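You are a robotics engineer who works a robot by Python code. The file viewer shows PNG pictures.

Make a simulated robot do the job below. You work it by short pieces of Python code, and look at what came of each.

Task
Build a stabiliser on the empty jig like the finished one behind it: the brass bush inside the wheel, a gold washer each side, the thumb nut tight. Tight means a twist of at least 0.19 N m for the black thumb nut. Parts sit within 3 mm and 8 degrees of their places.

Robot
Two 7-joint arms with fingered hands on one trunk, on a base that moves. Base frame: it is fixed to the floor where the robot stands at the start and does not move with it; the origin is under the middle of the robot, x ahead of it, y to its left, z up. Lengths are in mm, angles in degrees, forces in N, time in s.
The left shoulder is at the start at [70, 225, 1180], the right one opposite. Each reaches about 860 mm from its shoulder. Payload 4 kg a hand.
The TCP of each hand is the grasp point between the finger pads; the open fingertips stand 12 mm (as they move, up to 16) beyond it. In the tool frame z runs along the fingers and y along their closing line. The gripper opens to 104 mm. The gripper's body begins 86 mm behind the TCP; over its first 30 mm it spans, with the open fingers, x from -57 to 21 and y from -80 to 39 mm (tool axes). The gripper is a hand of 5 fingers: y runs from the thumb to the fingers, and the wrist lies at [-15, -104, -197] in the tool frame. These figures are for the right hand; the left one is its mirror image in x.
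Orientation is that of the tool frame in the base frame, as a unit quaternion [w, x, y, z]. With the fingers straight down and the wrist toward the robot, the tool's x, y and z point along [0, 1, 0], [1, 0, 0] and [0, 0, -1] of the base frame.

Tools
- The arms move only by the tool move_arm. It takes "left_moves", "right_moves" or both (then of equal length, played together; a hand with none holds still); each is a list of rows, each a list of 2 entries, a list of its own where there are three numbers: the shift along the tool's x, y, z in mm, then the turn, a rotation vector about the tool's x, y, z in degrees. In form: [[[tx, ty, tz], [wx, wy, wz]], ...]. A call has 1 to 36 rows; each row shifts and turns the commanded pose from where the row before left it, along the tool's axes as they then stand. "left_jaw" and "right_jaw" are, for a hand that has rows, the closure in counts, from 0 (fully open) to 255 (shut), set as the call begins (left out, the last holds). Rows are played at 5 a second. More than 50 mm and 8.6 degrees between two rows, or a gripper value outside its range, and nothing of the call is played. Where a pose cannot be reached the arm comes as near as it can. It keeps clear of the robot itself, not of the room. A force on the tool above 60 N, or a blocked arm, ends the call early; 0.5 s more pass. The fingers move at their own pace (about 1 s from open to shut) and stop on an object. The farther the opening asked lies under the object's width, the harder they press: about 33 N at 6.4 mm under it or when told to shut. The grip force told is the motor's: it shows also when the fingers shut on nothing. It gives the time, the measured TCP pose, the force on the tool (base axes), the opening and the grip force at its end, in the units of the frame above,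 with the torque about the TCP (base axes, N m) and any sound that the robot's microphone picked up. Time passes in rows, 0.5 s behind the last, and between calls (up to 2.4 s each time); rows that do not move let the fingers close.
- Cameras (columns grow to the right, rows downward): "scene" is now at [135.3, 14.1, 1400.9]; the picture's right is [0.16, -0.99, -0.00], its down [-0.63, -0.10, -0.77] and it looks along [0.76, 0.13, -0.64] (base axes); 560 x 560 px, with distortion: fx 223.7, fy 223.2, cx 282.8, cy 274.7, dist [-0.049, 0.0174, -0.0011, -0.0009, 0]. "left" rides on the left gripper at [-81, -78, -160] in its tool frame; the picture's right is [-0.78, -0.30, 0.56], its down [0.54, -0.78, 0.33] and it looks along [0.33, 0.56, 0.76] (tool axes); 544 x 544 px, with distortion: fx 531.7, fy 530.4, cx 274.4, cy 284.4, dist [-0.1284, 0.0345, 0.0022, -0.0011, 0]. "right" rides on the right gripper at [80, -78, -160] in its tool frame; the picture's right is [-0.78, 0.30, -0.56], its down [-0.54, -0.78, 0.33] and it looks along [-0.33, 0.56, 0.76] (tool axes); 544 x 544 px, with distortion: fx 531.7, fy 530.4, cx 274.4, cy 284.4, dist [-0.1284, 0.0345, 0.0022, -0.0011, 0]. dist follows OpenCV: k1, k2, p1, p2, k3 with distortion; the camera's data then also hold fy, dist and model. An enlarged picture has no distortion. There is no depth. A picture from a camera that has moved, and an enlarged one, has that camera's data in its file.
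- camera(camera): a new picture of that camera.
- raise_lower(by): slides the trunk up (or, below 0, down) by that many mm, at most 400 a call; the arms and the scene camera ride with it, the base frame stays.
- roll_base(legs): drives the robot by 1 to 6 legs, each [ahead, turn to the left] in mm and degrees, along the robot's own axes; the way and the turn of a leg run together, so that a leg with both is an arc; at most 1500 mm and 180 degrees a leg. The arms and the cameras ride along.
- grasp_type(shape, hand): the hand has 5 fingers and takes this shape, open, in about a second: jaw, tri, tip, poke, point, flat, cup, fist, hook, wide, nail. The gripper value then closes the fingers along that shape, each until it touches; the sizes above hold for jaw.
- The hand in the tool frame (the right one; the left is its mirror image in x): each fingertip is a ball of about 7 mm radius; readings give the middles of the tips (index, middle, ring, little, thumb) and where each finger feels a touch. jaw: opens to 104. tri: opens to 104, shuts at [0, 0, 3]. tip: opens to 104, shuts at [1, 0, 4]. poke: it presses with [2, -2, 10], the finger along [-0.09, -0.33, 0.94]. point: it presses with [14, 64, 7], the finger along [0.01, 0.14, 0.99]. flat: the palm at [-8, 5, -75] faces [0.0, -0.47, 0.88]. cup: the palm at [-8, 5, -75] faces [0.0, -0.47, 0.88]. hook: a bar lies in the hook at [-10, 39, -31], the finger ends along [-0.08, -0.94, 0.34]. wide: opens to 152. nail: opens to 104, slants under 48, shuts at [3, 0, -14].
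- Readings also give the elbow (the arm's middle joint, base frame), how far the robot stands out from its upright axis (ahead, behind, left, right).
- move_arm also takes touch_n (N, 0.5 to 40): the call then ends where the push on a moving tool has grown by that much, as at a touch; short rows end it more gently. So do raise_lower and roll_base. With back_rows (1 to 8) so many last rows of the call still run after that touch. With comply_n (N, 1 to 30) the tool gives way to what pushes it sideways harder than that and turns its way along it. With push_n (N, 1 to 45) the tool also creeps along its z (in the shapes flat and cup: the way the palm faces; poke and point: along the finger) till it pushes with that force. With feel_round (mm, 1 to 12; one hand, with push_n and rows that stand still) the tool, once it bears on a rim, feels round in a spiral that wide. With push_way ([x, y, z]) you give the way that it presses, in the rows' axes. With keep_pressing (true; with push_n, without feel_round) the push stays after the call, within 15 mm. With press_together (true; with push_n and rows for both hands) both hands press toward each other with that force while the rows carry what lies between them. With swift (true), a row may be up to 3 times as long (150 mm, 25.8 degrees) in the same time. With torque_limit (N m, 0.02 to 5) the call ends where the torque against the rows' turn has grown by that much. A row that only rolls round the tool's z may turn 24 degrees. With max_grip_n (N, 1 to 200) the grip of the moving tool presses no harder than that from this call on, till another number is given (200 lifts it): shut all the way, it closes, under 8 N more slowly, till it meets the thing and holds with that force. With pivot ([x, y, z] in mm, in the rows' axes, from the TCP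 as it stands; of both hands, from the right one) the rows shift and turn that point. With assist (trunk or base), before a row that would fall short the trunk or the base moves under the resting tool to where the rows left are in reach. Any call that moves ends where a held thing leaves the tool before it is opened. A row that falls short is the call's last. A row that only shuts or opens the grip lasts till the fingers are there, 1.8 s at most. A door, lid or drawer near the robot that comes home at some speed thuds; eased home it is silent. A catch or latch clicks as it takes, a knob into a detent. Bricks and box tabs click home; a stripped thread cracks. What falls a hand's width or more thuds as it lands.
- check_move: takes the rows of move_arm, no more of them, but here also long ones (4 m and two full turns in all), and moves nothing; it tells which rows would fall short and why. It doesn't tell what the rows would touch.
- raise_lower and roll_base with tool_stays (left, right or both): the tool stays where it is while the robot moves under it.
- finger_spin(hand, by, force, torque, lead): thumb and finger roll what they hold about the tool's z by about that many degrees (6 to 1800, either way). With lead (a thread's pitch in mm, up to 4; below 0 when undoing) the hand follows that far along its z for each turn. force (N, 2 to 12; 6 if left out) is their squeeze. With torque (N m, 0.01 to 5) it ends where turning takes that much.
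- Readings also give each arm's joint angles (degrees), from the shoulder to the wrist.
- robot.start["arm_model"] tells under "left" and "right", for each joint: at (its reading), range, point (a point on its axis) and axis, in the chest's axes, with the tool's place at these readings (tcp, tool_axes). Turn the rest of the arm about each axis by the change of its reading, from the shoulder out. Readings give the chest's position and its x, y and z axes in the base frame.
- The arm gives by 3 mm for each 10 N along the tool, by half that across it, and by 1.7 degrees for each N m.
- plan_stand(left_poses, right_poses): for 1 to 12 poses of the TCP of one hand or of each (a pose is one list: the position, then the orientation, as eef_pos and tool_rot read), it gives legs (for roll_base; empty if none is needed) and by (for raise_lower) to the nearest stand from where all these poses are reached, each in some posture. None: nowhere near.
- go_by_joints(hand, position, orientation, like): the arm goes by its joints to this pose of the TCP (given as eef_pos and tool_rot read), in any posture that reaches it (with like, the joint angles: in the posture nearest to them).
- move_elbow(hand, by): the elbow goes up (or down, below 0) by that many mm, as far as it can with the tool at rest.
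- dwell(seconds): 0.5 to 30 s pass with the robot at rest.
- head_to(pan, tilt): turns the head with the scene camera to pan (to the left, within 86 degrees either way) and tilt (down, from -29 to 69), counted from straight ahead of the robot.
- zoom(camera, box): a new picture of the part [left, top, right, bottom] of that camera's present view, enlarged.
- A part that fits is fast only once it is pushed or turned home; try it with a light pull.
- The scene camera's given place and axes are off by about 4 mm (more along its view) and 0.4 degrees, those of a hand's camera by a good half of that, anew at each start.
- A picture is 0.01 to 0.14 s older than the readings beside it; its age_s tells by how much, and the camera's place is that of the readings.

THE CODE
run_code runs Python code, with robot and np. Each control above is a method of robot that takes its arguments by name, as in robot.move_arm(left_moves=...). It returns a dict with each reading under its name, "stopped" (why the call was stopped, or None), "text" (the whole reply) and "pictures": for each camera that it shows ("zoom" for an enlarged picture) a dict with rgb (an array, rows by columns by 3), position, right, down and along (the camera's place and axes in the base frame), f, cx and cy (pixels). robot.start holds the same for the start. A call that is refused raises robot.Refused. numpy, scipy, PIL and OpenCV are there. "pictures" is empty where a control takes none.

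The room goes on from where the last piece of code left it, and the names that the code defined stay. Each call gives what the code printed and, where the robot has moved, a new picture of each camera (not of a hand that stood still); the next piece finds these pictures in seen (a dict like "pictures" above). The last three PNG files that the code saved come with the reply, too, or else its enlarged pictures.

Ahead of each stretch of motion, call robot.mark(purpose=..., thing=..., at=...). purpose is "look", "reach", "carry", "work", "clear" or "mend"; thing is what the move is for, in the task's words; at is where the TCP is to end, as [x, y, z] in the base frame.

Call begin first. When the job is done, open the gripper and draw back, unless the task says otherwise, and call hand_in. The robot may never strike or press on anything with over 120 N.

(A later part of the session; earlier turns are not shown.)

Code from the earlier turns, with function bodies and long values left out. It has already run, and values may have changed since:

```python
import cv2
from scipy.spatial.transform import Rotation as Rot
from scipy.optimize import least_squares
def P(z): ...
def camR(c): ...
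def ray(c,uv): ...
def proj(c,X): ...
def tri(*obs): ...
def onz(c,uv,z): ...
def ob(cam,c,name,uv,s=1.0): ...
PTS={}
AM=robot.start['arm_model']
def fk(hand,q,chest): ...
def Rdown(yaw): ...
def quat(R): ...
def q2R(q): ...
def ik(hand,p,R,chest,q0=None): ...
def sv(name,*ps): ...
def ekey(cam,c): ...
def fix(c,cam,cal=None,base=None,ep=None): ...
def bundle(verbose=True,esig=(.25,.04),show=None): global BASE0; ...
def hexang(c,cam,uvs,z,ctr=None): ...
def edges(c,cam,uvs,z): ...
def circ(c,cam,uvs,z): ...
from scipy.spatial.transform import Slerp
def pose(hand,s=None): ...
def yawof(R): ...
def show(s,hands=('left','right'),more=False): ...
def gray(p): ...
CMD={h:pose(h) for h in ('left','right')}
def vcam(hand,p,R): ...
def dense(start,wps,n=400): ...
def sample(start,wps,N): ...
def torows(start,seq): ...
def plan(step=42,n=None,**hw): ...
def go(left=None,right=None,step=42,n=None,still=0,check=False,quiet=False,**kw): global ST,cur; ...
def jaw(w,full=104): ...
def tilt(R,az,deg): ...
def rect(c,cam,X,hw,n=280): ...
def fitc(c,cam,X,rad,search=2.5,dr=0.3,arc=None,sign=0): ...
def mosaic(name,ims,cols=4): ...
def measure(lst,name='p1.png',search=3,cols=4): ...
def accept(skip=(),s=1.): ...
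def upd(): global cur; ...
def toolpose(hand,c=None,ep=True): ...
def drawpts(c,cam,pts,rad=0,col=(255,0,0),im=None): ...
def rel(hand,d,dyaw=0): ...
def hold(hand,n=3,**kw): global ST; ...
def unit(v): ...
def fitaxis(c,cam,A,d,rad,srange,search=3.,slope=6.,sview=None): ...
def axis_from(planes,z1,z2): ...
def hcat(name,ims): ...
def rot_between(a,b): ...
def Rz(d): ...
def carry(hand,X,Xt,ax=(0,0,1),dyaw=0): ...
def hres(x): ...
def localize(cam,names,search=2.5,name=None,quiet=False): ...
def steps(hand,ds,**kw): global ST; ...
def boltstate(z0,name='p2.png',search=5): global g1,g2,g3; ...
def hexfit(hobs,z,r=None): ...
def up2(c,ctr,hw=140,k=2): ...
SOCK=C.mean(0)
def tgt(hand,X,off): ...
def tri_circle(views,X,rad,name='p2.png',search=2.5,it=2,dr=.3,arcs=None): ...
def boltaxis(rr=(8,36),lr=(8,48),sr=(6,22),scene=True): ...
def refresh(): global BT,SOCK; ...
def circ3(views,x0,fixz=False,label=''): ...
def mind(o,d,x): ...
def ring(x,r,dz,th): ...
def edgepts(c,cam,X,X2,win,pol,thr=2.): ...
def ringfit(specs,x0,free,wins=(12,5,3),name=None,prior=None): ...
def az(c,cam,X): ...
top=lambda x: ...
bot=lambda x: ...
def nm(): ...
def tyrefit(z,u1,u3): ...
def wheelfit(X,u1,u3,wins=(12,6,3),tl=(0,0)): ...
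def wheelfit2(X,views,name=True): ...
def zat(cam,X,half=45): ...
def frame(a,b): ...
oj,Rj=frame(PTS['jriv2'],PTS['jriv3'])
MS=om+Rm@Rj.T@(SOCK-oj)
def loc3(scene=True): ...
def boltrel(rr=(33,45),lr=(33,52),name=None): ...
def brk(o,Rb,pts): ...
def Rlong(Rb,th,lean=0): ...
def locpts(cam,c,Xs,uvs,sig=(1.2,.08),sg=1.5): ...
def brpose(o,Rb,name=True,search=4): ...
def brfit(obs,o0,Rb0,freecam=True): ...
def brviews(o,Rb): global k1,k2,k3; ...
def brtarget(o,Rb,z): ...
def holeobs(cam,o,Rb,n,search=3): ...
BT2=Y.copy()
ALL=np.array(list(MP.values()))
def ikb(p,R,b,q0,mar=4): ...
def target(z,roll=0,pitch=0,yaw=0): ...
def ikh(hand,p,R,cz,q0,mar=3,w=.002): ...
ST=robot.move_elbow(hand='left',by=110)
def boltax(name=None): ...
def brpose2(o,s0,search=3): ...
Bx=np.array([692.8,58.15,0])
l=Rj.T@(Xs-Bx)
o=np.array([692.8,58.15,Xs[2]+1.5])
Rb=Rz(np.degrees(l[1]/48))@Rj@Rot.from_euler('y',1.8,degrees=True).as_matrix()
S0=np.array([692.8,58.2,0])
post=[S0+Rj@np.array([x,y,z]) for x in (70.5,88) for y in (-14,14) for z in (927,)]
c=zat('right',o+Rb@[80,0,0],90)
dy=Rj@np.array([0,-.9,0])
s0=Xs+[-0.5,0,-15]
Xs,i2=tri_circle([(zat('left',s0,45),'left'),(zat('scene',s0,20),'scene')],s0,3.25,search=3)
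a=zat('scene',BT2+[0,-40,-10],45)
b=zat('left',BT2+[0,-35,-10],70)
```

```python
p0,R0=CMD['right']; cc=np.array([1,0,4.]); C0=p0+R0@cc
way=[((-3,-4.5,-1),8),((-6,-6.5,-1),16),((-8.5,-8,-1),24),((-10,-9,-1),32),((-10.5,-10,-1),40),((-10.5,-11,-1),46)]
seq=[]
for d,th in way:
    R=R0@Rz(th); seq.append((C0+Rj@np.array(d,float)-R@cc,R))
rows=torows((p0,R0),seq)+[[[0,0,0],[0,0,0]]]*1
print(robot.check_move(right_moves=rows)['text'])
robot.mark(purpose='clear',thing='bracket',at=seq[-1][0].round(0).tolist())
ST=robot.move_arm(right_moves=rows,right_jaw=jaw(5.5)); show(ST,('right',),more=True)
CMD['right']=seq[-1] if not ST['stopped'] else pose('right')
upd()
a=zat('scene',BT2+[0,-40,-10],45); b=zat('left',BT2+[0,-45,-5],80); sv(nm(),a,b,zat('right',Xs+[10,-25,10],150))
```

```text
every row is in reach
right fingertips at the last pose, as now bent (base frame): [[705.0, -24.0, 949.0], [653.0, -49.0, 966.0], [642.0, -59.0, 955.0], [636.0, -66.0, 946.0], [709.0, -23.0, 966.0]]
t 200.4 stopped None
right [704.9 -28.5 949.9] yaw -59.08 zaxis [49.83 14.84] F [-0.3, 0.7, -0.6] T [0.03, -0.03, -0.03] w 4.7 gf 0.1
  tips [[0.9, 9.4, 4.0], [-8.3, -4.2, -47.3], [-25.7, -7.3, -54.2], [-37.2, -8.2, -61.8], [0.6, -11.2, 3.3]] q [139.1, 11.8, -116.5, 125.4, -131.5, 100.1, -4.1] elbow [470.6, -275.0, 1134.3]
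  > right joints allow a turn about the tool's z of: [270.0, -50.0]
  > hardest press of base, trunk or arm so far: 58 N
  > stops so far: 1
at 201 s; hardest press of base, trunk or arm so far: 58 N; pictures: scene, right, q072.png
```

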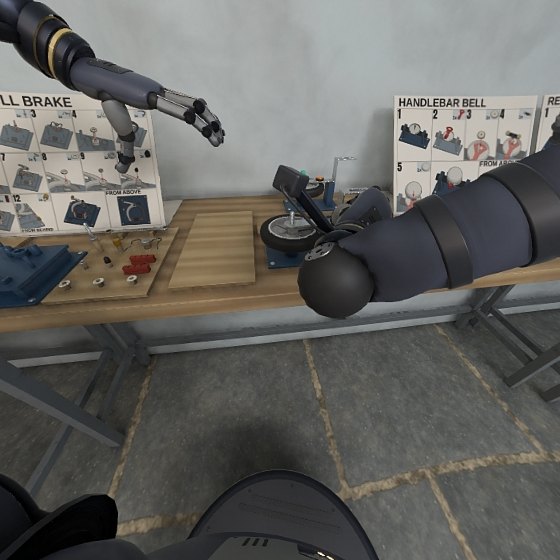

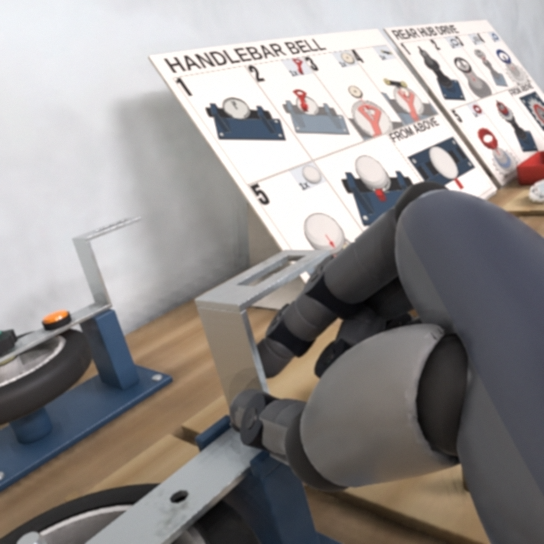

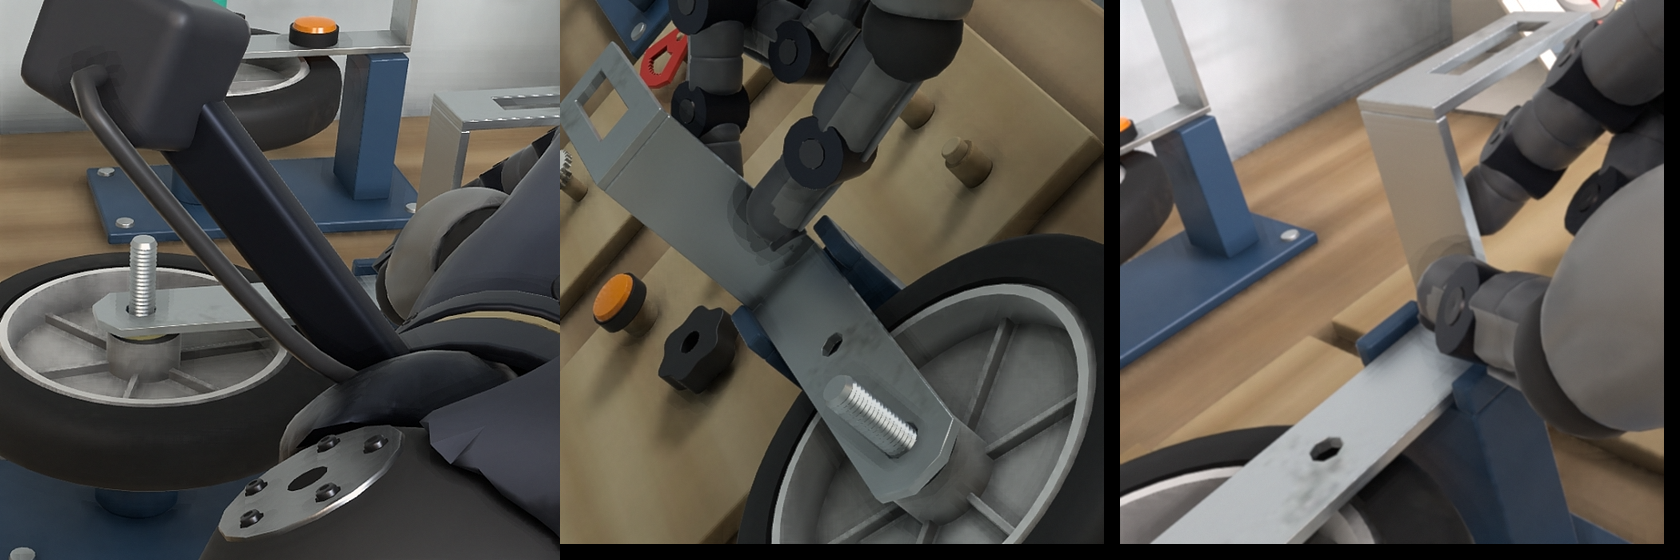

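```python
p0,R0=CMD['right']; back=Rj@np.array([0,-1,0.])
w1=p0+back*28+[0,0,6]; w2=p0+back*52+[4,-8,45]
robot.mark(purpose='clear',thing='bracket',at=w2.round(0).tolist())
go(right=[(w1,R0),(w2,R0)],n=5)
ST=robot.raise_lower(by=286,tool_stays='both'); show(ST,more=True); print(ST['chest position'])
CMD['right']=pose('right'); CMD['left']=pose('left'); upd()
a=zat('scene',BT2+[0,-40,-10],45); b=zat('left',BT2+[0,-45,-5],80); sv(nm(),a,b,zat('left',PTS['nut'],30))
```

```text
t 202.0 stopped None
right [659.7 -51.8 993.9] yaw -58.91 zaxis [49.83 14.89] F [-0.6, 0.1, -0.4] T [-0.01, 0.0, -0.01] w 4.3 gf 0.1
  > right joints allow a turn about the tool's z of: [230.0, -50.0]
  > hardest press of base, trunk or arm so far: 58 N
  > stops so far: 1
t 206.8 stopped None
left [ 661.7  246.9 1024.2] yaw -82.33 zaxis [  9.13 -12.41] F [0.0, -0.8, -0.3] T [-0.04, -0.01, 0.03] w 151.7 gf 0.1
  tips [[-5.2, 82.5, -15.3], [11.5, 82.4, -12.9], [27.4, 82.9, -16.7], [44.8, 76.3, -35.5], [-0.5, -84.4, -14.4]] q [126.3, 70.6, -131.4, 105.7, 145.3, -49.4, -74.8] elbow [357.5, 527.7, 1241.9]
right [660.9 -52.3 991.7] yaw -58.91 zaxis [49.83 14.89] F [-0.1, -0.8, 0.2] T [-0.02, 0.0, -0.02] w 4.3 gf 0.2
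  tips [[0.9, 9.4, 4.0], [-8.3, -4.2, -47.3], [-25.7, -7.3, -54.2], [-37.2, -8.2, -61.8], [0.6, -11.2, 3.3]] q [112.6, -13.2, -144.4, 127.9, -138.5, 115.0, 38.2] elbow [545.7, -139.7, 1284.2]
  > hardest press of base, trunk or arm so far: 58 N
  > stops so far: 1
[177.7, -0.1, 1176.2]
at 207 s; hardest press of base, trunk or arm so far: 58 N; pictures: scene, right, q073.png
```

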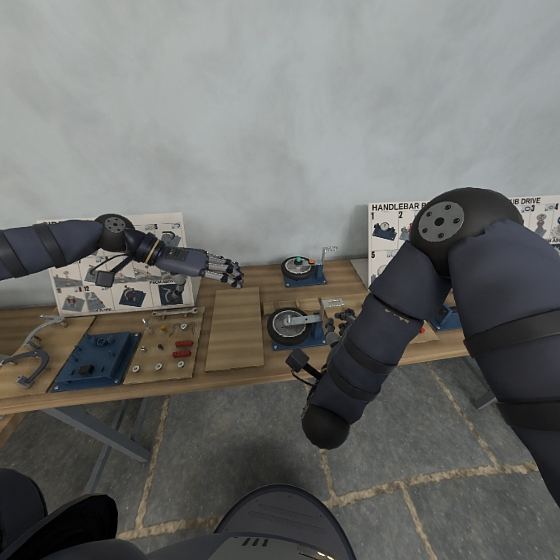

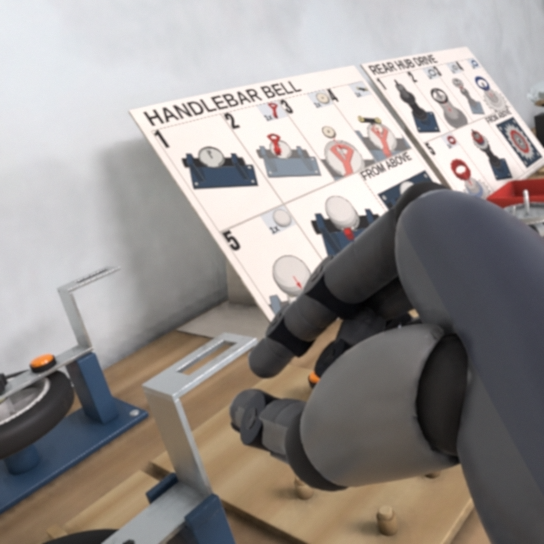

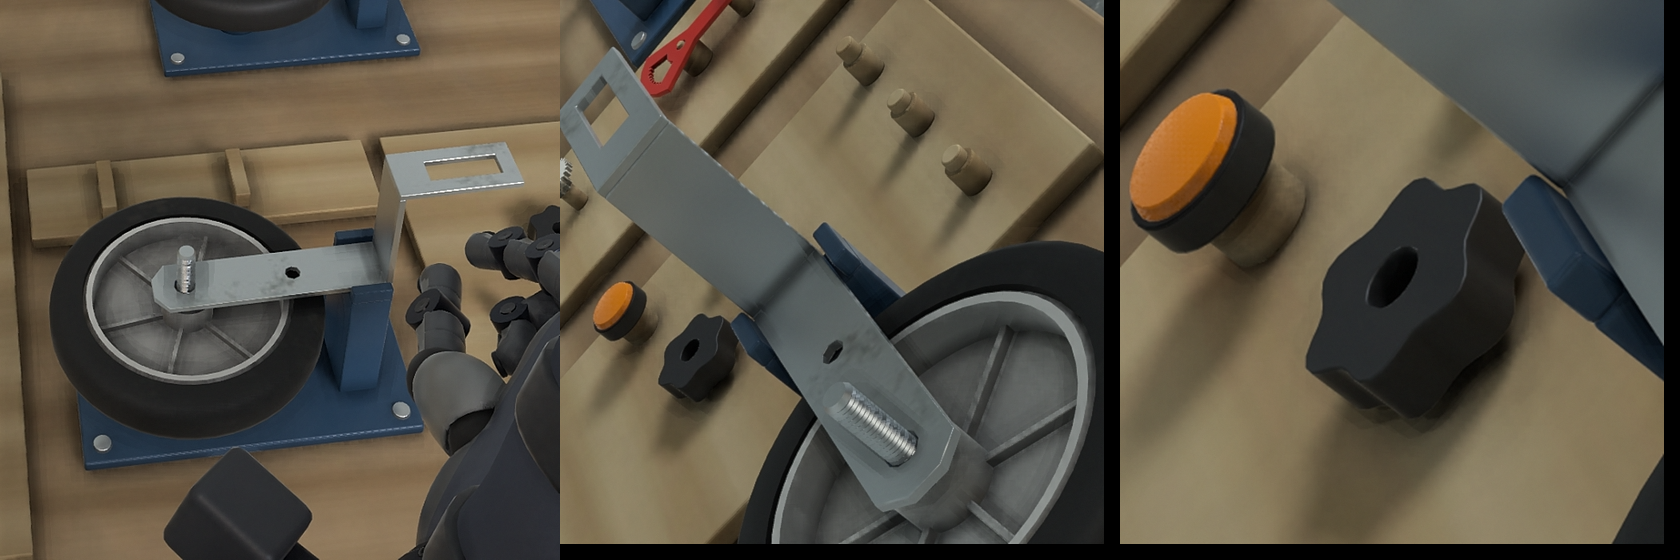

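```python
localize('left',['jriv1','jriv2','nut'],search=3); localize('scene',['jriv2','jriv3','mriv1','mriv2'],search=4)
s0=np.array([706.6,12.1,923.])
Xs,i2=tri_circle([(zat('left',s0,45),'left'),(zat('scene',s0,20),'scene')],s0,3.25,search=3); print('small hole',Rj.T@(Xs-Bx)); SH=Xs.copy()
c=zat('left',PTS['nut'],30); im=rect(c,'left',PTS['nut'],22,528); im=np.clip(im.astype(float)*2.5,0,255).astype(np.uint8)
k=527/44
for r_ in (13,16):
    cv2.circle(im,(264,264),int(r_*k),(255,0,0),1)
for t in range(0,360,15):
    i=int(264-19*k*np.cos(np.radians(t))); j=int(264-19*k*np.sin(np.radians(t))); cv2.putText(im,str(t),(j-12,i+4),0,.35,(255,255,0),1)
cm=zat('scene',MS+[0,0,45],14)
sv(nm(),im,cm)
```

```text
left epoch [ 0.12 -0.13 -0.31 -0.01  0.01  0.01] res px {'jriv1': 0.2, 'jriv2': 1.0, 'nut': 1.7}
scene epoch [-0.05 -0.22  0.12 -0.02  0.01 -0.  ] res px {'jriv2': 0.5, 'jriv3': 0.3, 'mriv1': 0.3, 'mriv2': 0.2}
circle [706.68  12.91 923.95] miss [0.16 0.16] r 3.26
small hole [ 47.32   0.28 923.95]
at 207 s; hardest press of base, trunk or arm so far: 58 N; pictures: q074.png
```

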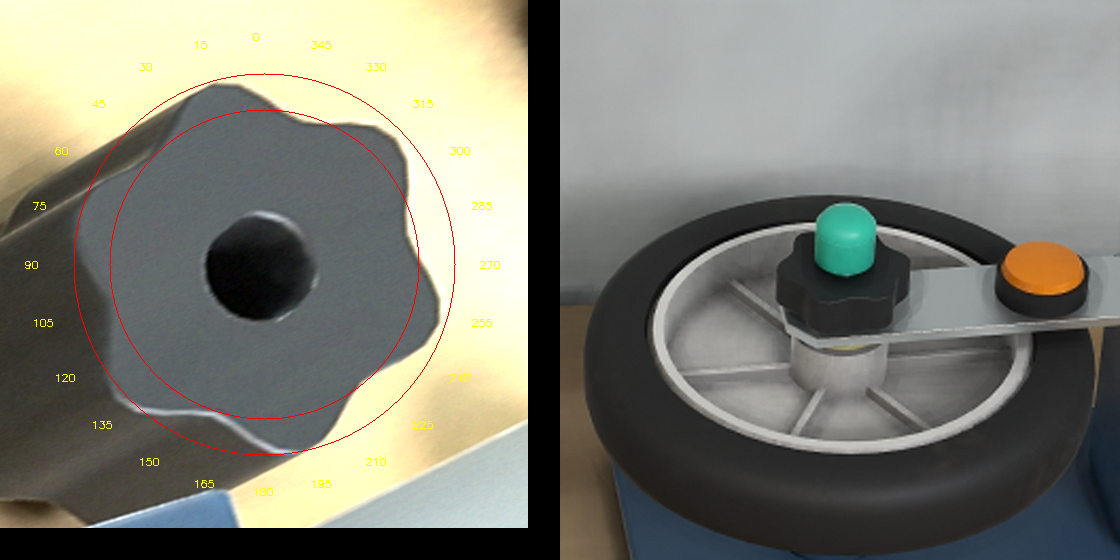

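```python
p0,R0=CMD['right']; RN=Rdown(42); NUT=PTS['nut'].copy()
sl=Slerp([0,1],Rot.from_matrix([R0,RN]))
wp=[(np.array([690,-85,1022.]),sl(.35).as_matrix()),(np.array([770,-125,1000.]),sl(.8).as_matrix()),(NUT+[0,0,32],RN)]
go(right=wp+[(NUT,RN)],check=True)
go(right=wp,check=True)
```

```text
18 rows right hand would fall short: row 6, 7, 8, 9, 10, 11, 12, 13, 14, 15, 16 (row 6: joint 3, 5 at its end (1 is at the shoulder); short by 10.0 mm and 6.0 degrees; another posture of the arm reaches the last pose; with assist the robot looks for a place from which the rows are in reach)
right fingertips at the last pose, as now bent (base frame): [[809.0, -111.0, 868.0], [805.0, -127.0, 919.0], [814.0, -142.0, 927.0], [821.0, -151.0, 934.0], [794.0, -126.0, 869.0]]
17 rows right hand would fall short: row 5, 6, 7, 8, 9, 10, 11, 12, 13, 14, 15, 16, 17 (row 5: joint 3, 5 at its end (1 is at the shoulder); short by 3.0 mm and 2.0 degrees; another posture of the arm reaches the last pose; with assist the robot looks for a place from which the rows are in reach)
right fingertips at the last pose, as now bent (base frame): [[809.0, -112.0, 900.0], [805.0, -128.0, 951.0], [814.0, -142.0, 959.0], [821.0, -152.0, 966.0], [794.0, -126.0, 901.0]]
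at 207 s; hardest press of base, trunk or arm so far: 58 N; pictures: scene
```

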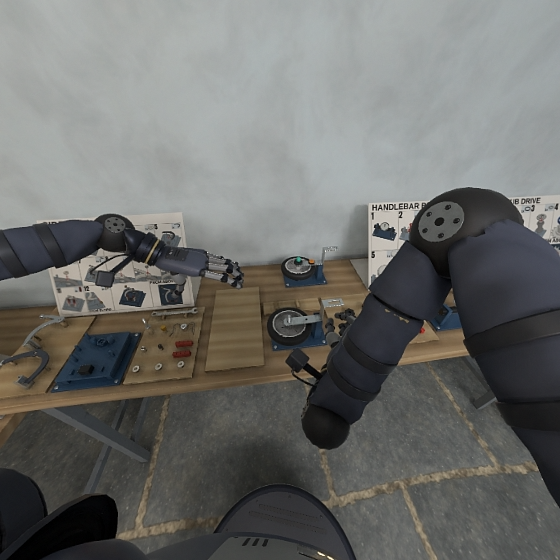

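```python
qn=np.array(ST['right_joint angles'],float)
def ikn(hand,p,R,q0,cz=1177,mar=3):
    r_=np.array(AM[hand]['range'],float); ch=np.array([178,0,cz]); mid=r_.mean(1); hw=(r_[:,1]-r_[:,0])/2
    def res(q):
        pp,RR,_=fk(hand,q,ch); return np.concatenate([pp-p,np.degrees(Rot.from_matrix(RR@R.T).as_rotvec())*3,0.3*((q-mid)/hw)**3])
    s=least_squares(res,np.clip(q0,r_[:,0]+mar+.1,r_[:,1]-mar-.1),bounds=(r_[:,0]+mar,r_[:,1]-mar),max_nfev=150)
    return s.x,np.linalg.norm(s.fun[:6]),fk(hand,s.x,ch)[2]
for nm_,X in (('nut',NUT),('bolt',BT2+[0,0,8])):
    for br,qs in (('A',[90,40,-90,90,-110,60,20]),('B',[60,50,-50,100,60,-60,-120]),('C',[60,50,-50,100,-100,-30,100])):
        for yw in (-77,-47,-17,13,43):
            q,e,pts=ikn('right',X,Rdown(yw),np.array(qs,float)); print(nm_,br,yw,q.round(0),round(e,1),'elbow',pts[3].round(0))
```

```text
nut A -77 [  92.    6. -116.   63. -104.   94.  -45.] 0.0 elbow [ 578. -243. 1178.]
nut A -47 [  92.   16. -113.   81. -119.   84.  -62.] 0.0 elbow [ 570. -300. 1181.]
nut A -17 [  88.   27. -107.   91. -131.   70.  -86.] 0.0 elbow [ 550. -359. 1162.]
nut A 13 [  84.   35. -101.   92. -128.   53. -121.] 0.0 elbow [ 526. -400. 1143.]
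nut A 43 [ 109.   24. -144.   84.  -52.   12.  169.] 1.7 elbow [ 543. -346. 1262.]
nut B -77 [ 109.    2. -144.   95.   73.  -69. -169.] 99.1 elbow [ 566. -222. 1267.]
nut B -47 [ 107.    8. -144.  105.   46.  -70. -169.] 119.5 elbow [ 567. -257. 1256.]
nut B -17 [ 71.  28. -83.  91.  37. -82.  82.] 0.0 elbow [ 532. -365. 1083.]
nut B 13 [ 56.  31. -60.  92.  39. -71.  39.] 0.0 elbow [ 494. -382. 1023.]
nut B 43 [ 58.  33. -59.  84.  63. -61.  -2.] 0.0 elbow [ 494. -393. 1033.]
nut C -77 [  46.  -16.  -15.   63.  -40. -112.   83.] 0.0 elbow [ 489. -129.  972.]
nut C -47 [  63.   17.  -69.   81.   26. -104.   97.] 0.0 elbow [ 538. -303. 1039.]
nut C -17 [ 74.  29. -86.  91.  39. -80.  84.] 0.0 elbow [ 535. -366. 1094.]
nut C 13 [ 65.  35. -74.  92.  44. -65.  46.] 0.0 elbow [ 506. -397. 1063.]
nut C 43 [ 109.   24. -144.   84.  -52.   12.  169.] 1.7 elbow [ 543. -346. 1262.]
bolt A -77 [ 104.  -15. -115.   66.  -83.  104.  -28.] 0.0 elbow [ 555. -123. 1244.]
bolt A -47 [ 106.   -8. -113.   84.  -97.   94.  -45.] 0.0 elbow [ 561. -163. 1261.]
bolt A -17 [ 105.    2. -110.   97. -112.   83.  -64.] 0.0 elbow [ 568. -218. 1257.]
bolt A 13 [  99.   13. -105.  104. -122.   70.  -92.] 0.0 elbow [ 570. -281. 1226.]
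bolt A 43 [ 126.    3. -144.   97.  -24.    9.  169.] 33.0 elbow [ 523. -230. 1360.]
bolt B -77 [ 107.  -10. -114.   90.   90.  -97. -169.] 84.4 elbow [ 558. -149. 1262.]
bolt B -47 [ 137.  -20. -144.  114.   70.  -43. -169.] 93.4 elbow [ 470. -101. 1388.]
bolt B -17 [ 100.    4. -105.   97.   64.  -88.  113.] 0.0 elbow [ 574. -226. 1230.]
bolt B 13 [ 91.  15. -95. 104.  53. -78.  82.] 0.0 elbow [ 572. -289. 1178.]
bolt B 43 [ 80.  21. -83. 103.  58. -66.  42.] 0.0 elbow [ 558. -327. 1127.]
bolt C -77 [  29.  -20.  -40.   95.  -40. -112.   91.] 95.1 elbow [ 409. -100.  917.]
bolt C -47 [  32.  -20.  -41.   96.  -36. -112.   67.] 48.8 elbow [ 421. -100.  925.]
bolt C -17 [ 100.    4. -105.   97.   64.  -88.  113.] 0.0 elbow [ 574. -226. 1230.]
bolt C 13 [ 91.  15. -95. 104.  53. -78.  82.] 0.0 elbow [ 572. -289. 1178.]
bolt C 43 [ 86.  22. -90. 103.  61. -62.  45.] 0.0 elbow [ 561. -328. 1154.]
at 207 s; hardest press of base, trunk or arm so far: 58 N; pictures: none, as the robot has not moved
```

```python
RN=Rdown(13)
sl=Slerp([0,1],Rot.from_matrix([R0,RN]))
for mid in (Rdown(-30),Rdown(-15)):
    s1=Slerp([0,1],Rot.from_matrix([R0,mid]))
    wp=[(np.array([690,-90,1020.]),s1(.55).as_matrix()),(np.array([760,-130,1000.]),Slerp([0,1],Rot.from_matrix([mid,RN]))(.3).as_matrix()),(np.array([797,-124,945.]),Rdown(10)),(NUT+[0,0,30],RN)]
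    go(right=wp,check=True)
wp0=[(np.array([690,-85,1022.]),sl(.35).as_matrix()),(np.array([770,-125,1000.]),sl(.8).as_matrix()),(NUT+[0,0,30],RN)]
go(right=wp0,check=True)
# clearance of the tab against a box model of the hand along the paths
TAB=np.array([S0+Rj@np.array([x,y,0])+[0,0,z] for x in np.linspace(87,140,8) for y in (-12,0,12) for z in (980,)]+[S0+Rj@np.array([89,y,0])+[0,0,z] for y in (-12,12) for z in (930,945,960)])
def boxd(X,lo,hi): return np.linalg.norm(np.maximum(0,np.maximum(np.array(lo)-X,X-np.array(hi))),axis=1).min()
def clear(p,R,hand='right',X=None):
    L=((TAB if X is None else X)-p)@R
    if hand=='left': L=L*[-1,1,1]
    return min(boxd(L,(-12,-45,-35),(14,45,12)),boxd(L,(-58,-68,-86),(24,65,-35)),boxd(L,(-57,-80,-116),(21,39,-86)),boxd(L,(-60,-125,-200),(30,10,-116)),np.linalg.norm(L-[86,-88,-174],axis=1).min()-34)
for w in (wp,wp0): print([round(clear(p,R)) for p,R in sample(CMD['right'],w+[(NUT,RN)],20)])
```

```text
18 rows every row is in reach
right fingertips at the last pose, as now bent (base frame): [[812.0, -116.0, 898.0], [800.0, -128.0, 949.0], [801.0, -145.0, 957.0], [803.0, -157.0, 964.0], [792.0, -121.0, 899.0]]
16 rows every row is in reach
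right fingertips at the last pose, as now bent (base frame): [[812.0, -116.0, 898.0], [800.0, -128.0, 949.0], [801.0, -145.0, 957.0], [803.0, -157.0, 964.0], [792.0, -121.0, 899.0]]
15 rows every row is in reach
right fingertips at the last pose, as now bent (base frame): [[812.0, -116.0, 898.0], [800.0, -128.0, 949.0], [801.0, -145.0, 957.0], [803.0, -157.0, 964.0], [792.0, -122.0, 899.0]]
[40, 41, 42, 42, 43, 42, 41, 39, 35, 31, 29, 31, 33, 36, 35, 33, 32, 33, 32, 27]
[39, 40, 41, 42, 42, 41, 40, 37, 32, 26, 24, 26, 31, 36, 34, 31, 32, 33, 31, 27]
at 207 s; hardest press of base, trunk or arm so far: 58 N; pictures: scene
```

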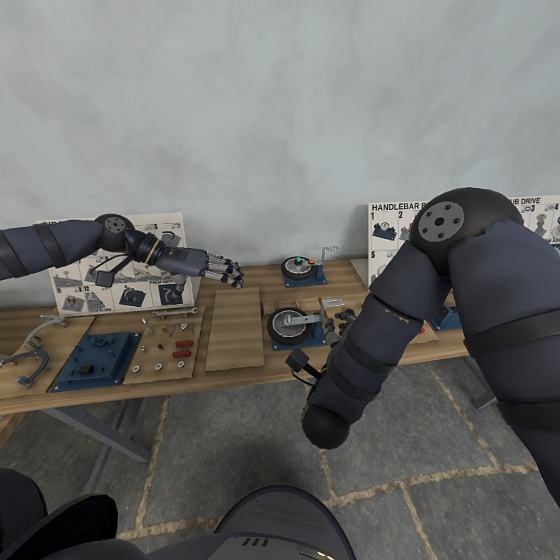

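```python
robot.mark(purpose='reach',thing='thumb nut',at=NUT.round(0).tolist())
wp0[-1]=(NUT+[0,0,22],RN)
go(right=wp0,right_jaw=jaw(44),max_grip_n=4); show(ST,('right',),more=True)
upd()
localize('right',['nut','peg1','peg2'],search=4,name=nm())
p,R=toolpose('right'); print('tool',p,'need',tgt('right',NUT,[.6,.3,0]))
sv(nm(),drawpts(zat('right',NUT+[0,0,10],110),'right',[NUT,p+R@[.6,.3,3.5]]),zat('left',NUT+[0,0,10],45))
```

```text
t 210.3 stopped None
right [ 804.7 -117.9  894.6] yaw 13.07 zaxis [0.07 0.09] F [-0.5, 0.1, 0.0] T [-0.05, 0.0, 0.0] w 42.0 gf 0.0
  > right joints allow a turn about the tool's z of: [130.0, -10.0]
  > hardest press of base, trunk or arm so far: 58 N
  > stops so far: 1
t 210.3 stopped None
right [ 804.7 -117.9  894.6] yaw 13.07 zaxis [0.07 0.09] F [-0.5, 0.1, 0.0] T [-0.05, 0.0, 0.0] w 42.0 gf 0.0
  tips [[-0.5, 29.3, 4.3], [-8.0, -3.4, -46.5], [-25.7, -7.3, -54.2], [-37.2, -8.2, -61.8], [-0.3, -29.9, 3.5]] q [109.9, 24.7, -135.7, 92.5, -115.5, 32.8, -104.6] elbow [540.6, -351.5, 1267.9]
  > right joints allow a turn about the tool's z of: [130.0, -10.0]
  > hardest press of base, trunk or arm so far: 58 N
  > stops so far: 1
right epoch [ 0.19  0.78  1.58 -0.02  0.01  0.03] res px {'nut': 3.3, 'peg1': 73.9, 'peg2': 2.3}
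tool [ 804.86 -119.13  892.58] need [ -2.95  -0.36 -22.74]
at 210 s; hardest press of base, trunk or arm so far: 58 N; pictures: scene, right, q075.png, q076.png
```

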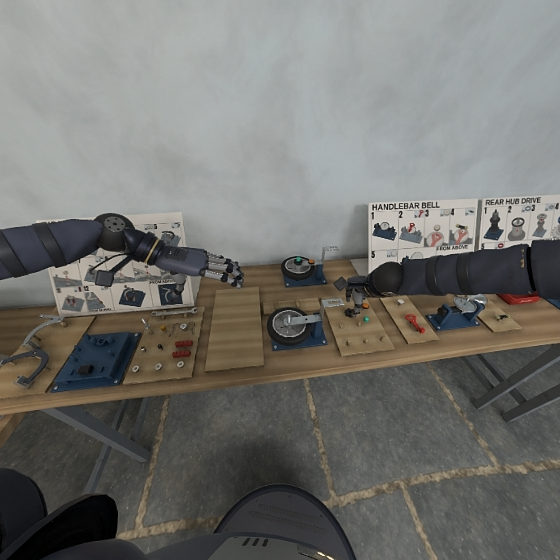

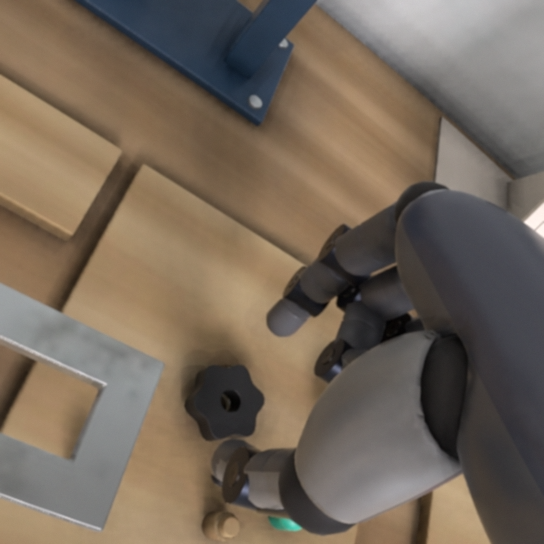

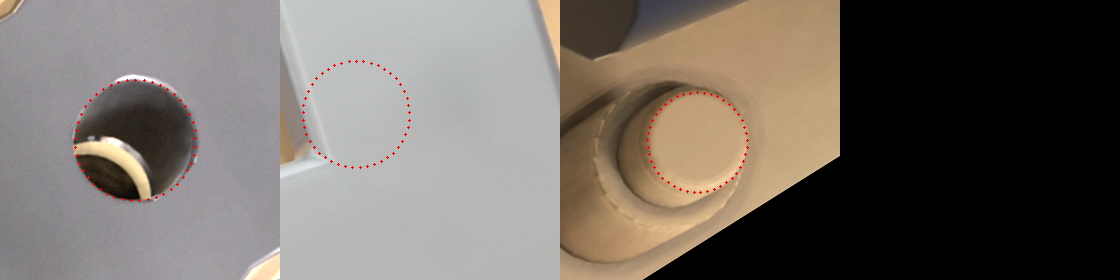

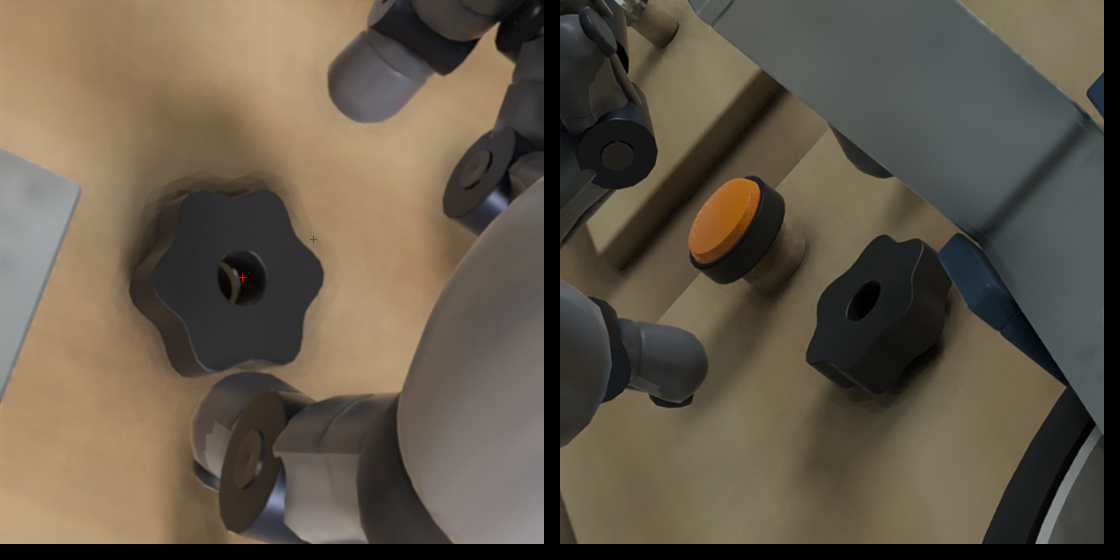

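```python
localize('right',['nut','mriv2','peg2'],search=4)
p,R=toolpose('right'); d=tgt('right',NUT,[-.5,0,0]); print('tool',p,'need',d)
d[2]+=0.2
steps('right',[d*[.7,.7,.3],d*[.3,.3,.45],d*[0,0,.25],[0,0,0]],touch_n=5)
hold('right',3,right_jaw=255,max_grip_n=4); print(ST['right_fingertips'])
upd(); sv(nm(),drawpts(zat('right',NUT,110),'right',[NUT]),zat('left',NUT+[0,0,5],40))
```

```text
right epoch [ 0.09  0.31  1.14  0.04 -0.    0.  ] res px {'nut': 1.0, 'mriv2': 1.2, 'peg2': 0.5}
tool [ 804.73 -118.79  892.99] need [ -2.78   0.44 -23.15]
t 211.6 stopped None
right [ 801.6 -119.8  870. ] yaw 12.91 zaxis [0.07 0.09] F [0.5, 0.0, -1.0] T [-0.04, 0.02, 0.01] w 42.0 gf 0.1
  > right joints allow a turn about the tool's z of: [130.0, -20.0]
  > hardest press of base, trunk or arm so far: 58 N
  > stops so far: 1
t 213.1 stopped None
right [ 801.6 -119.4  869.9] yaw 12.91 zaxis [0.14 0.18] F [0.0, -0.3, -0.6] T [0.0, 0.0, 0.0] w 27.5 gf 2.9
  > left_mean force: [-0.08, -0.34, -0.03]
  > right_mean force: [-0.16, -0.1, 0.37]
  > right_touch: [[-0.7, 15.4, 5.1], -, -, -, [-1.4, -17.2, 3.3]]
  > right joints allow a turn about the tool's z of: [130.0, -20.0]
  > hardest press of base, trunk or arm so far: 58 N
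  > stops so far: 1
[[-0.7, 19.8, 4.5], [-8.2, -3.0, -53.0], [-25.5, -5.8, -61.0], [-35.7, -6.3, -66.6], [-0.3, -22.8, 2.9]]
at 213 s; hardest press of base, trunk or arm so far: 58 N; pictures: scene, right, q077.png
```

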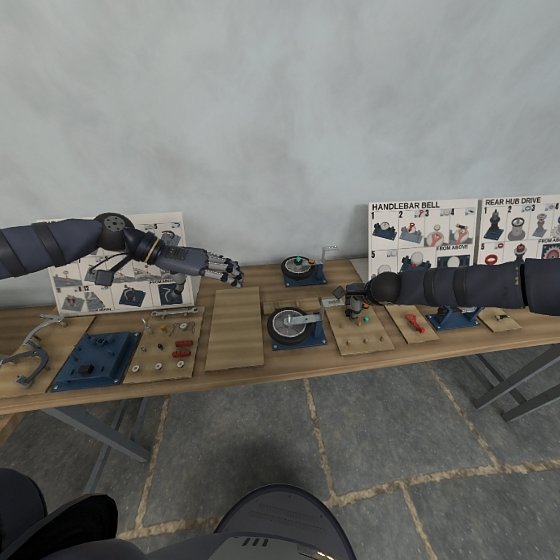

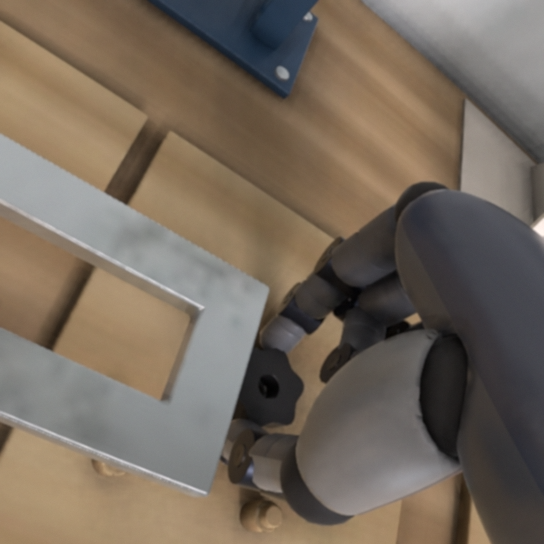

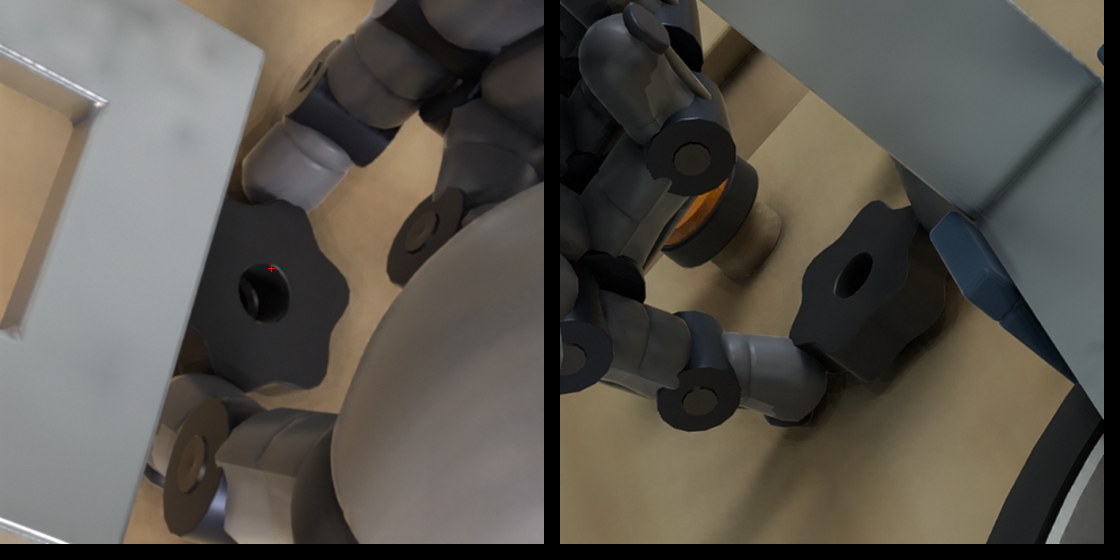

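```python
p0,R0=CMD['right']; BB=np.array([692.8,58.15,946.4])
off=R0@np.array([-.5,-1.6,0])
hov=BB+[0,0,19]-off
wp=[(p0+[0,0,25],R0),(p0+[-4,12,80],R0),(np.array([772,-35,985.]),R0),(np.array([715,42,982.]),R0),(hov,R0)]
print([round(clear(p,R)) for p,R in sample(CMD['right'],wp,20)]); go(right=wp,n=14,check=True)
robot.mark(purpose='carry',thing='thumb nut',at=(hov-[0,0,8]).round(0).tolist())
go(right=wp,n=14,still=1); show(ST,('right',),more=True)
upd()
sv(nm(),zat('right',BB+[0,0,12],90),zat('left',BB+[0,0,12],40),zat('scene',BB+[0,0,12],18))
```

```text
[28, 33, 32, 30, 27, 22, 18, 14, 0, 0, 0, 0, 2, 18, 34, 38, 38, 36, 35, 35]
14 rows every row is in reach
right fingertips at the last pose, as now bent (base frame): [[713.0, 63.0, 963.0], [693.0, 50.0, 1020.0], [694.0, 33.0, 1028.0], [695.0, 22.0, 1034.0], [672.0, 54.0, 964.0]]
t 216.4 stopped None
right [695.1  58.5 967.3] yaw 12.91 zaxis [0.23 0.11] F [0.3, 0.3, -0.2] T [0.02, 0.01, 0.0] w 28.1 gf 2.6
  > right_touch: [[-0.7, 15.0, 4.0], -, -, -, [-0.7, -16.4, 2.6]]
  > right joints allow a turn about the tool's z of: [120.0, -50.0]
  > hardest press of base, trunk or arm so far: 58 N
  > stops so far: 1
t 216.4 stopped None
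right [695.1  58.5 967.3] yaw 12.91 zaxis [0.23 0.11] F [0.3, 0.3, -0.2] T [0.02, 0.01, 0.0] w 28.1 gf 2.6
  tips [[-0.7, 19.8, 4.5], [-7.7, -2.1, -54.4], [-25.5, -5.8, -61.0], [-35.7, -6.3, -66.6], [-0.3, -22.8, 2.9]] q [112.9, 8.6, -116.9, 103.9, -113.7, 58.5, -86.4] elbow [550.4, -257.3, 1297.6]
  > right_touch: [[-0.7, 15.0, 4.0], -, -, -, [-0.7, -16.4, 2.6]]
  > right joints allow a turn about the tool's z of: [120.0, -50.0]
  > hardest press of base, trunk or arm so far: 58 N
  > stops so far: 1
at 216 s; hardest press of base, trunk or arm so far: 58 N; pictures: scene, right, q078.png
```

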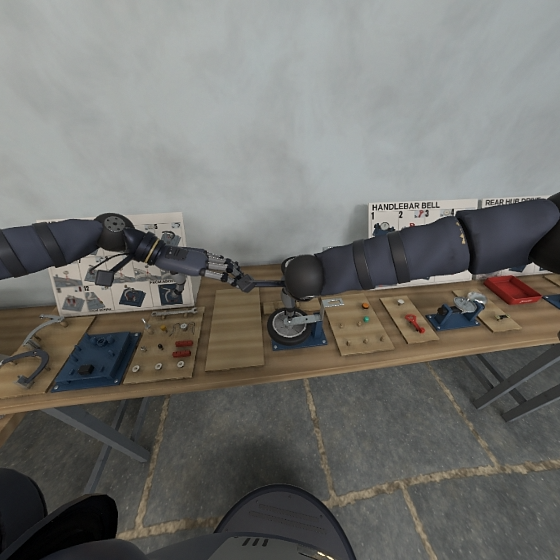

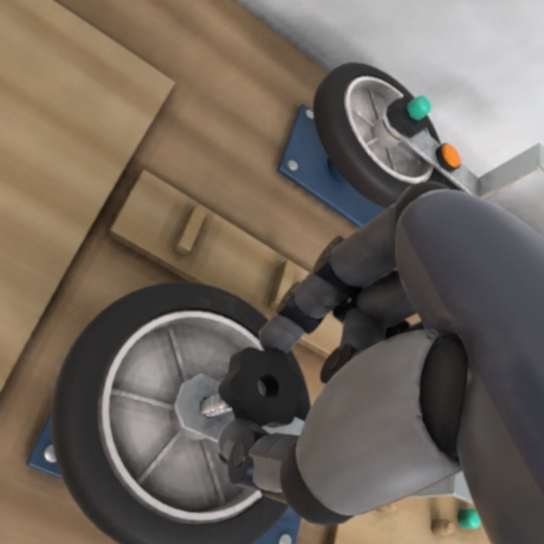

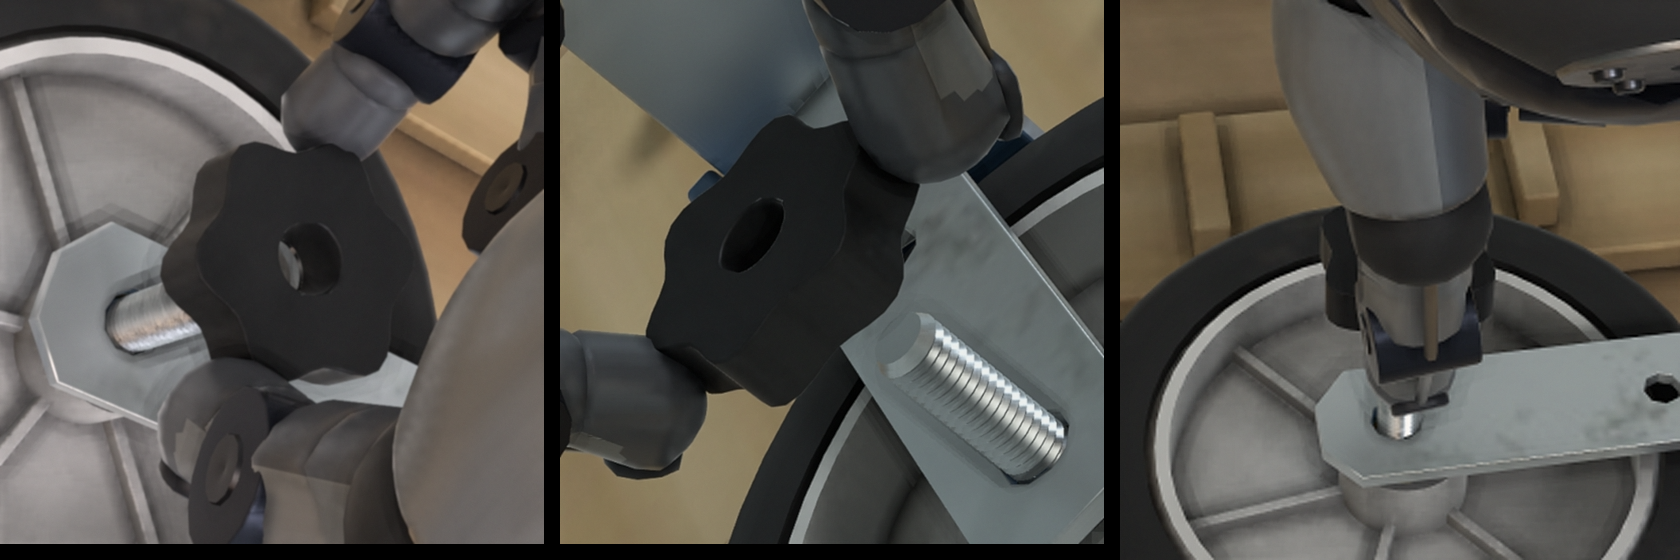

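```python
localize('left',['jriv1','jriv2'],search=3); localize('scene',['jriv2','jriv3'],search=4); localize('right',['mriv1','jriv2','jriv3','peg2'],search=4,name=nm())
Y,rr,im=fitc(zat('scene',SH,20),'scene',SH,3.25,2); print('small hole now',Y,'was',SH)
N0=np.array([693,58.3,966.])
views=[(zat('right',N0,60),'right'),(zat('left',N0,40),'left')]
Nt,ims=tri_circle(views,N0,4.35,search=3)
out=[]
for c,cam in views:
    im=rect(c,cam,Nt,20,544); im=np.clip(im.astype(float)*2.5,0,255).astype(np.uint8); k=543/40
    for r_ in (4.35,12.6,15.7): cv2.circle(im,(272,272),int(r_*k),(255,0,0),1)
    out.append(im)
sv(nm(),*out)
bl=zat('left',BB,30); Y,rr,im=fitc(bl,'left',BB+[0,0,.2],3.15,1.5); print('bolt top (left)',Y,rr)
pl=[];ims2=[]
for cam,r_,h in (('right',(36,44),55),('left',(36,52),40)):
    c=zat(cam,SOCK+[0,0,45],h)
    a_,im_=fitaxis(c,cam,np.array([*BB[:2],SOCK[2]]),[0,0,1],3.9,[r_],sview=(22,75),search=2,slope=1); pl.append(a_); ims2.append(im_)
hcat(nm(),ims2); Bx=axis_from(pl,SOCK[2]+30,BB[2])[1]; print('need',Bx-Nt)
```

```text
left epoch [ 0.71 -0.03 -0.13 -0.   -0.04  0.01] res px {'jriv1': 0.8, 'jriv2': 0.3}
scene epoch [-0.11 -0.12  0.04 -0.01  0.01 -0.  ] res px {'jriv2': 0.2, 'jriv3': 0.1}
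right epoch [ 0.45 -0.85 -0.25 -0.03 -0.02 -0.  ] res px {'mriv1': 0.6, 'jriv2': 1.1, 'jriv3': 2.2, 'peg2': 1.3}
small hole now [706.52  12.77 923.95] was [706.68  12.91 923.95]
circle [693.61  58.32 967.43] miss [0.24 0.24] r 4.31
bolt top (left) [692.28  58.74 946.6 ] 3.150428128365017
right offset -0.07 slope -0.00 rad 4.00 n [ 0.55  0.83 -0.  ]
left offset -0.23 slope -0.00 rad 3.92 n [ 0.89  0.45 -0.  ]
axis [692.47  58.29 919.15] [692.47  58.29 946.4 ] tilt xy [ 0. -0.]
need [ -1.14  -0.03 -21.03]
at 216 s; hardest press of base, trunk or arm so far: 58 N; pictures: q079.png, q080.png, q081.png
```

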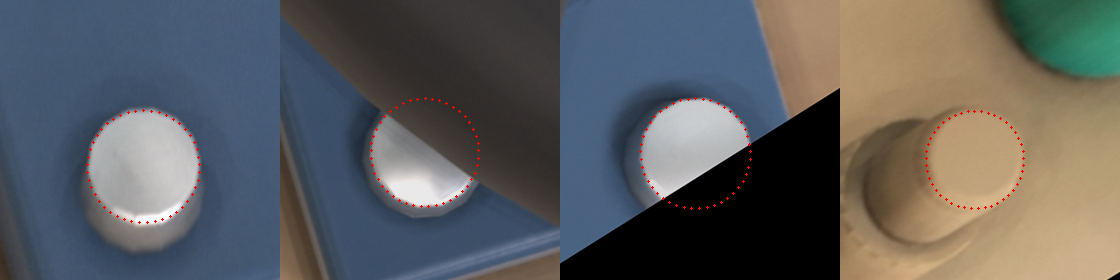

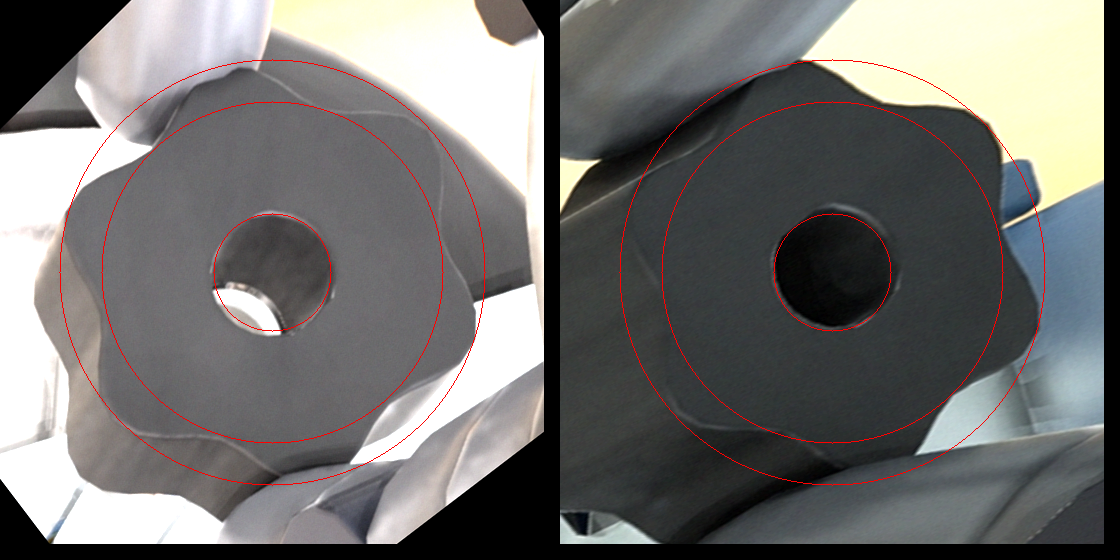

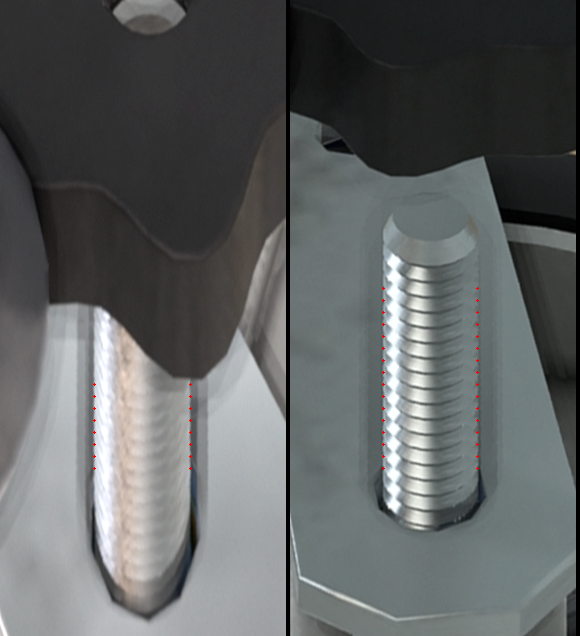

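```python
steps('right',[[-.8,0,-3],[-.4,0,-3],[0,0,-2],[0,0,-1.5],[0,0,-1.5],[0,0,-1.5],[0,0,-1.5],[0,0,-1.5],[0,0,0]],touch_n=1.8)
def nutpose(N0,name=True,search=3):
    upd()
    localize('left',['jriv1','jriv2'],search=3,quiet=True); localize('right',['mriv1','jriv2'],search=4,quiet=True)
    views=[(zat('right',N0,60),'right'),(zat('left',N0,40),'left')]
    Nt,ims=tri_circle(views,N0,4.35,search=search)
    out=[]
    for c,cam in views:
        im=rect(c,cam,Nt,20,544); im=np.clip(im.astype(float)*2.5,0,255).astype(np.uint8); k=543/40
        for r_ in (4.35,12.6,15.7): cv2.circle(im,(272,272),int(r_*k),(255,0,0),1)
        out.append(im)
    if name: sv(nm(),*out,zat('left',N0-[0,0,10],40))
    return Nt
Nt=nutpose(np.array([692.5,58.3,pose('right')[0][2]+.5])); print(Bx-Nt)
```

```text
t 218.3 stopped None
right [691.9  59.2 950.9] yaw 12.91 zaxis [0.07 0.09] F [0.1, -1.1, -0.1] T [-0.01, -0.01, -0.02] w 28.1 gf 3.1
  > right_touch: [[-1.4, 15.6, 4.1], -, -, -, [-1.0, -16.3, 3.5]]
  > right joints allow a turn about the tool's z of: [90.0, -40.0]
  > hardest press of base, trunk or arm so far: 58 N
  > stops so far: 1
circle [691.95  58.62 951.99] miss [0.15 0.15] r 4.30
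[ 0.52 -0.33 -5.59]
at 218 s; hardest press of base, trunk or arm so far: 58 N; pictures: scene, right, q082.png
```

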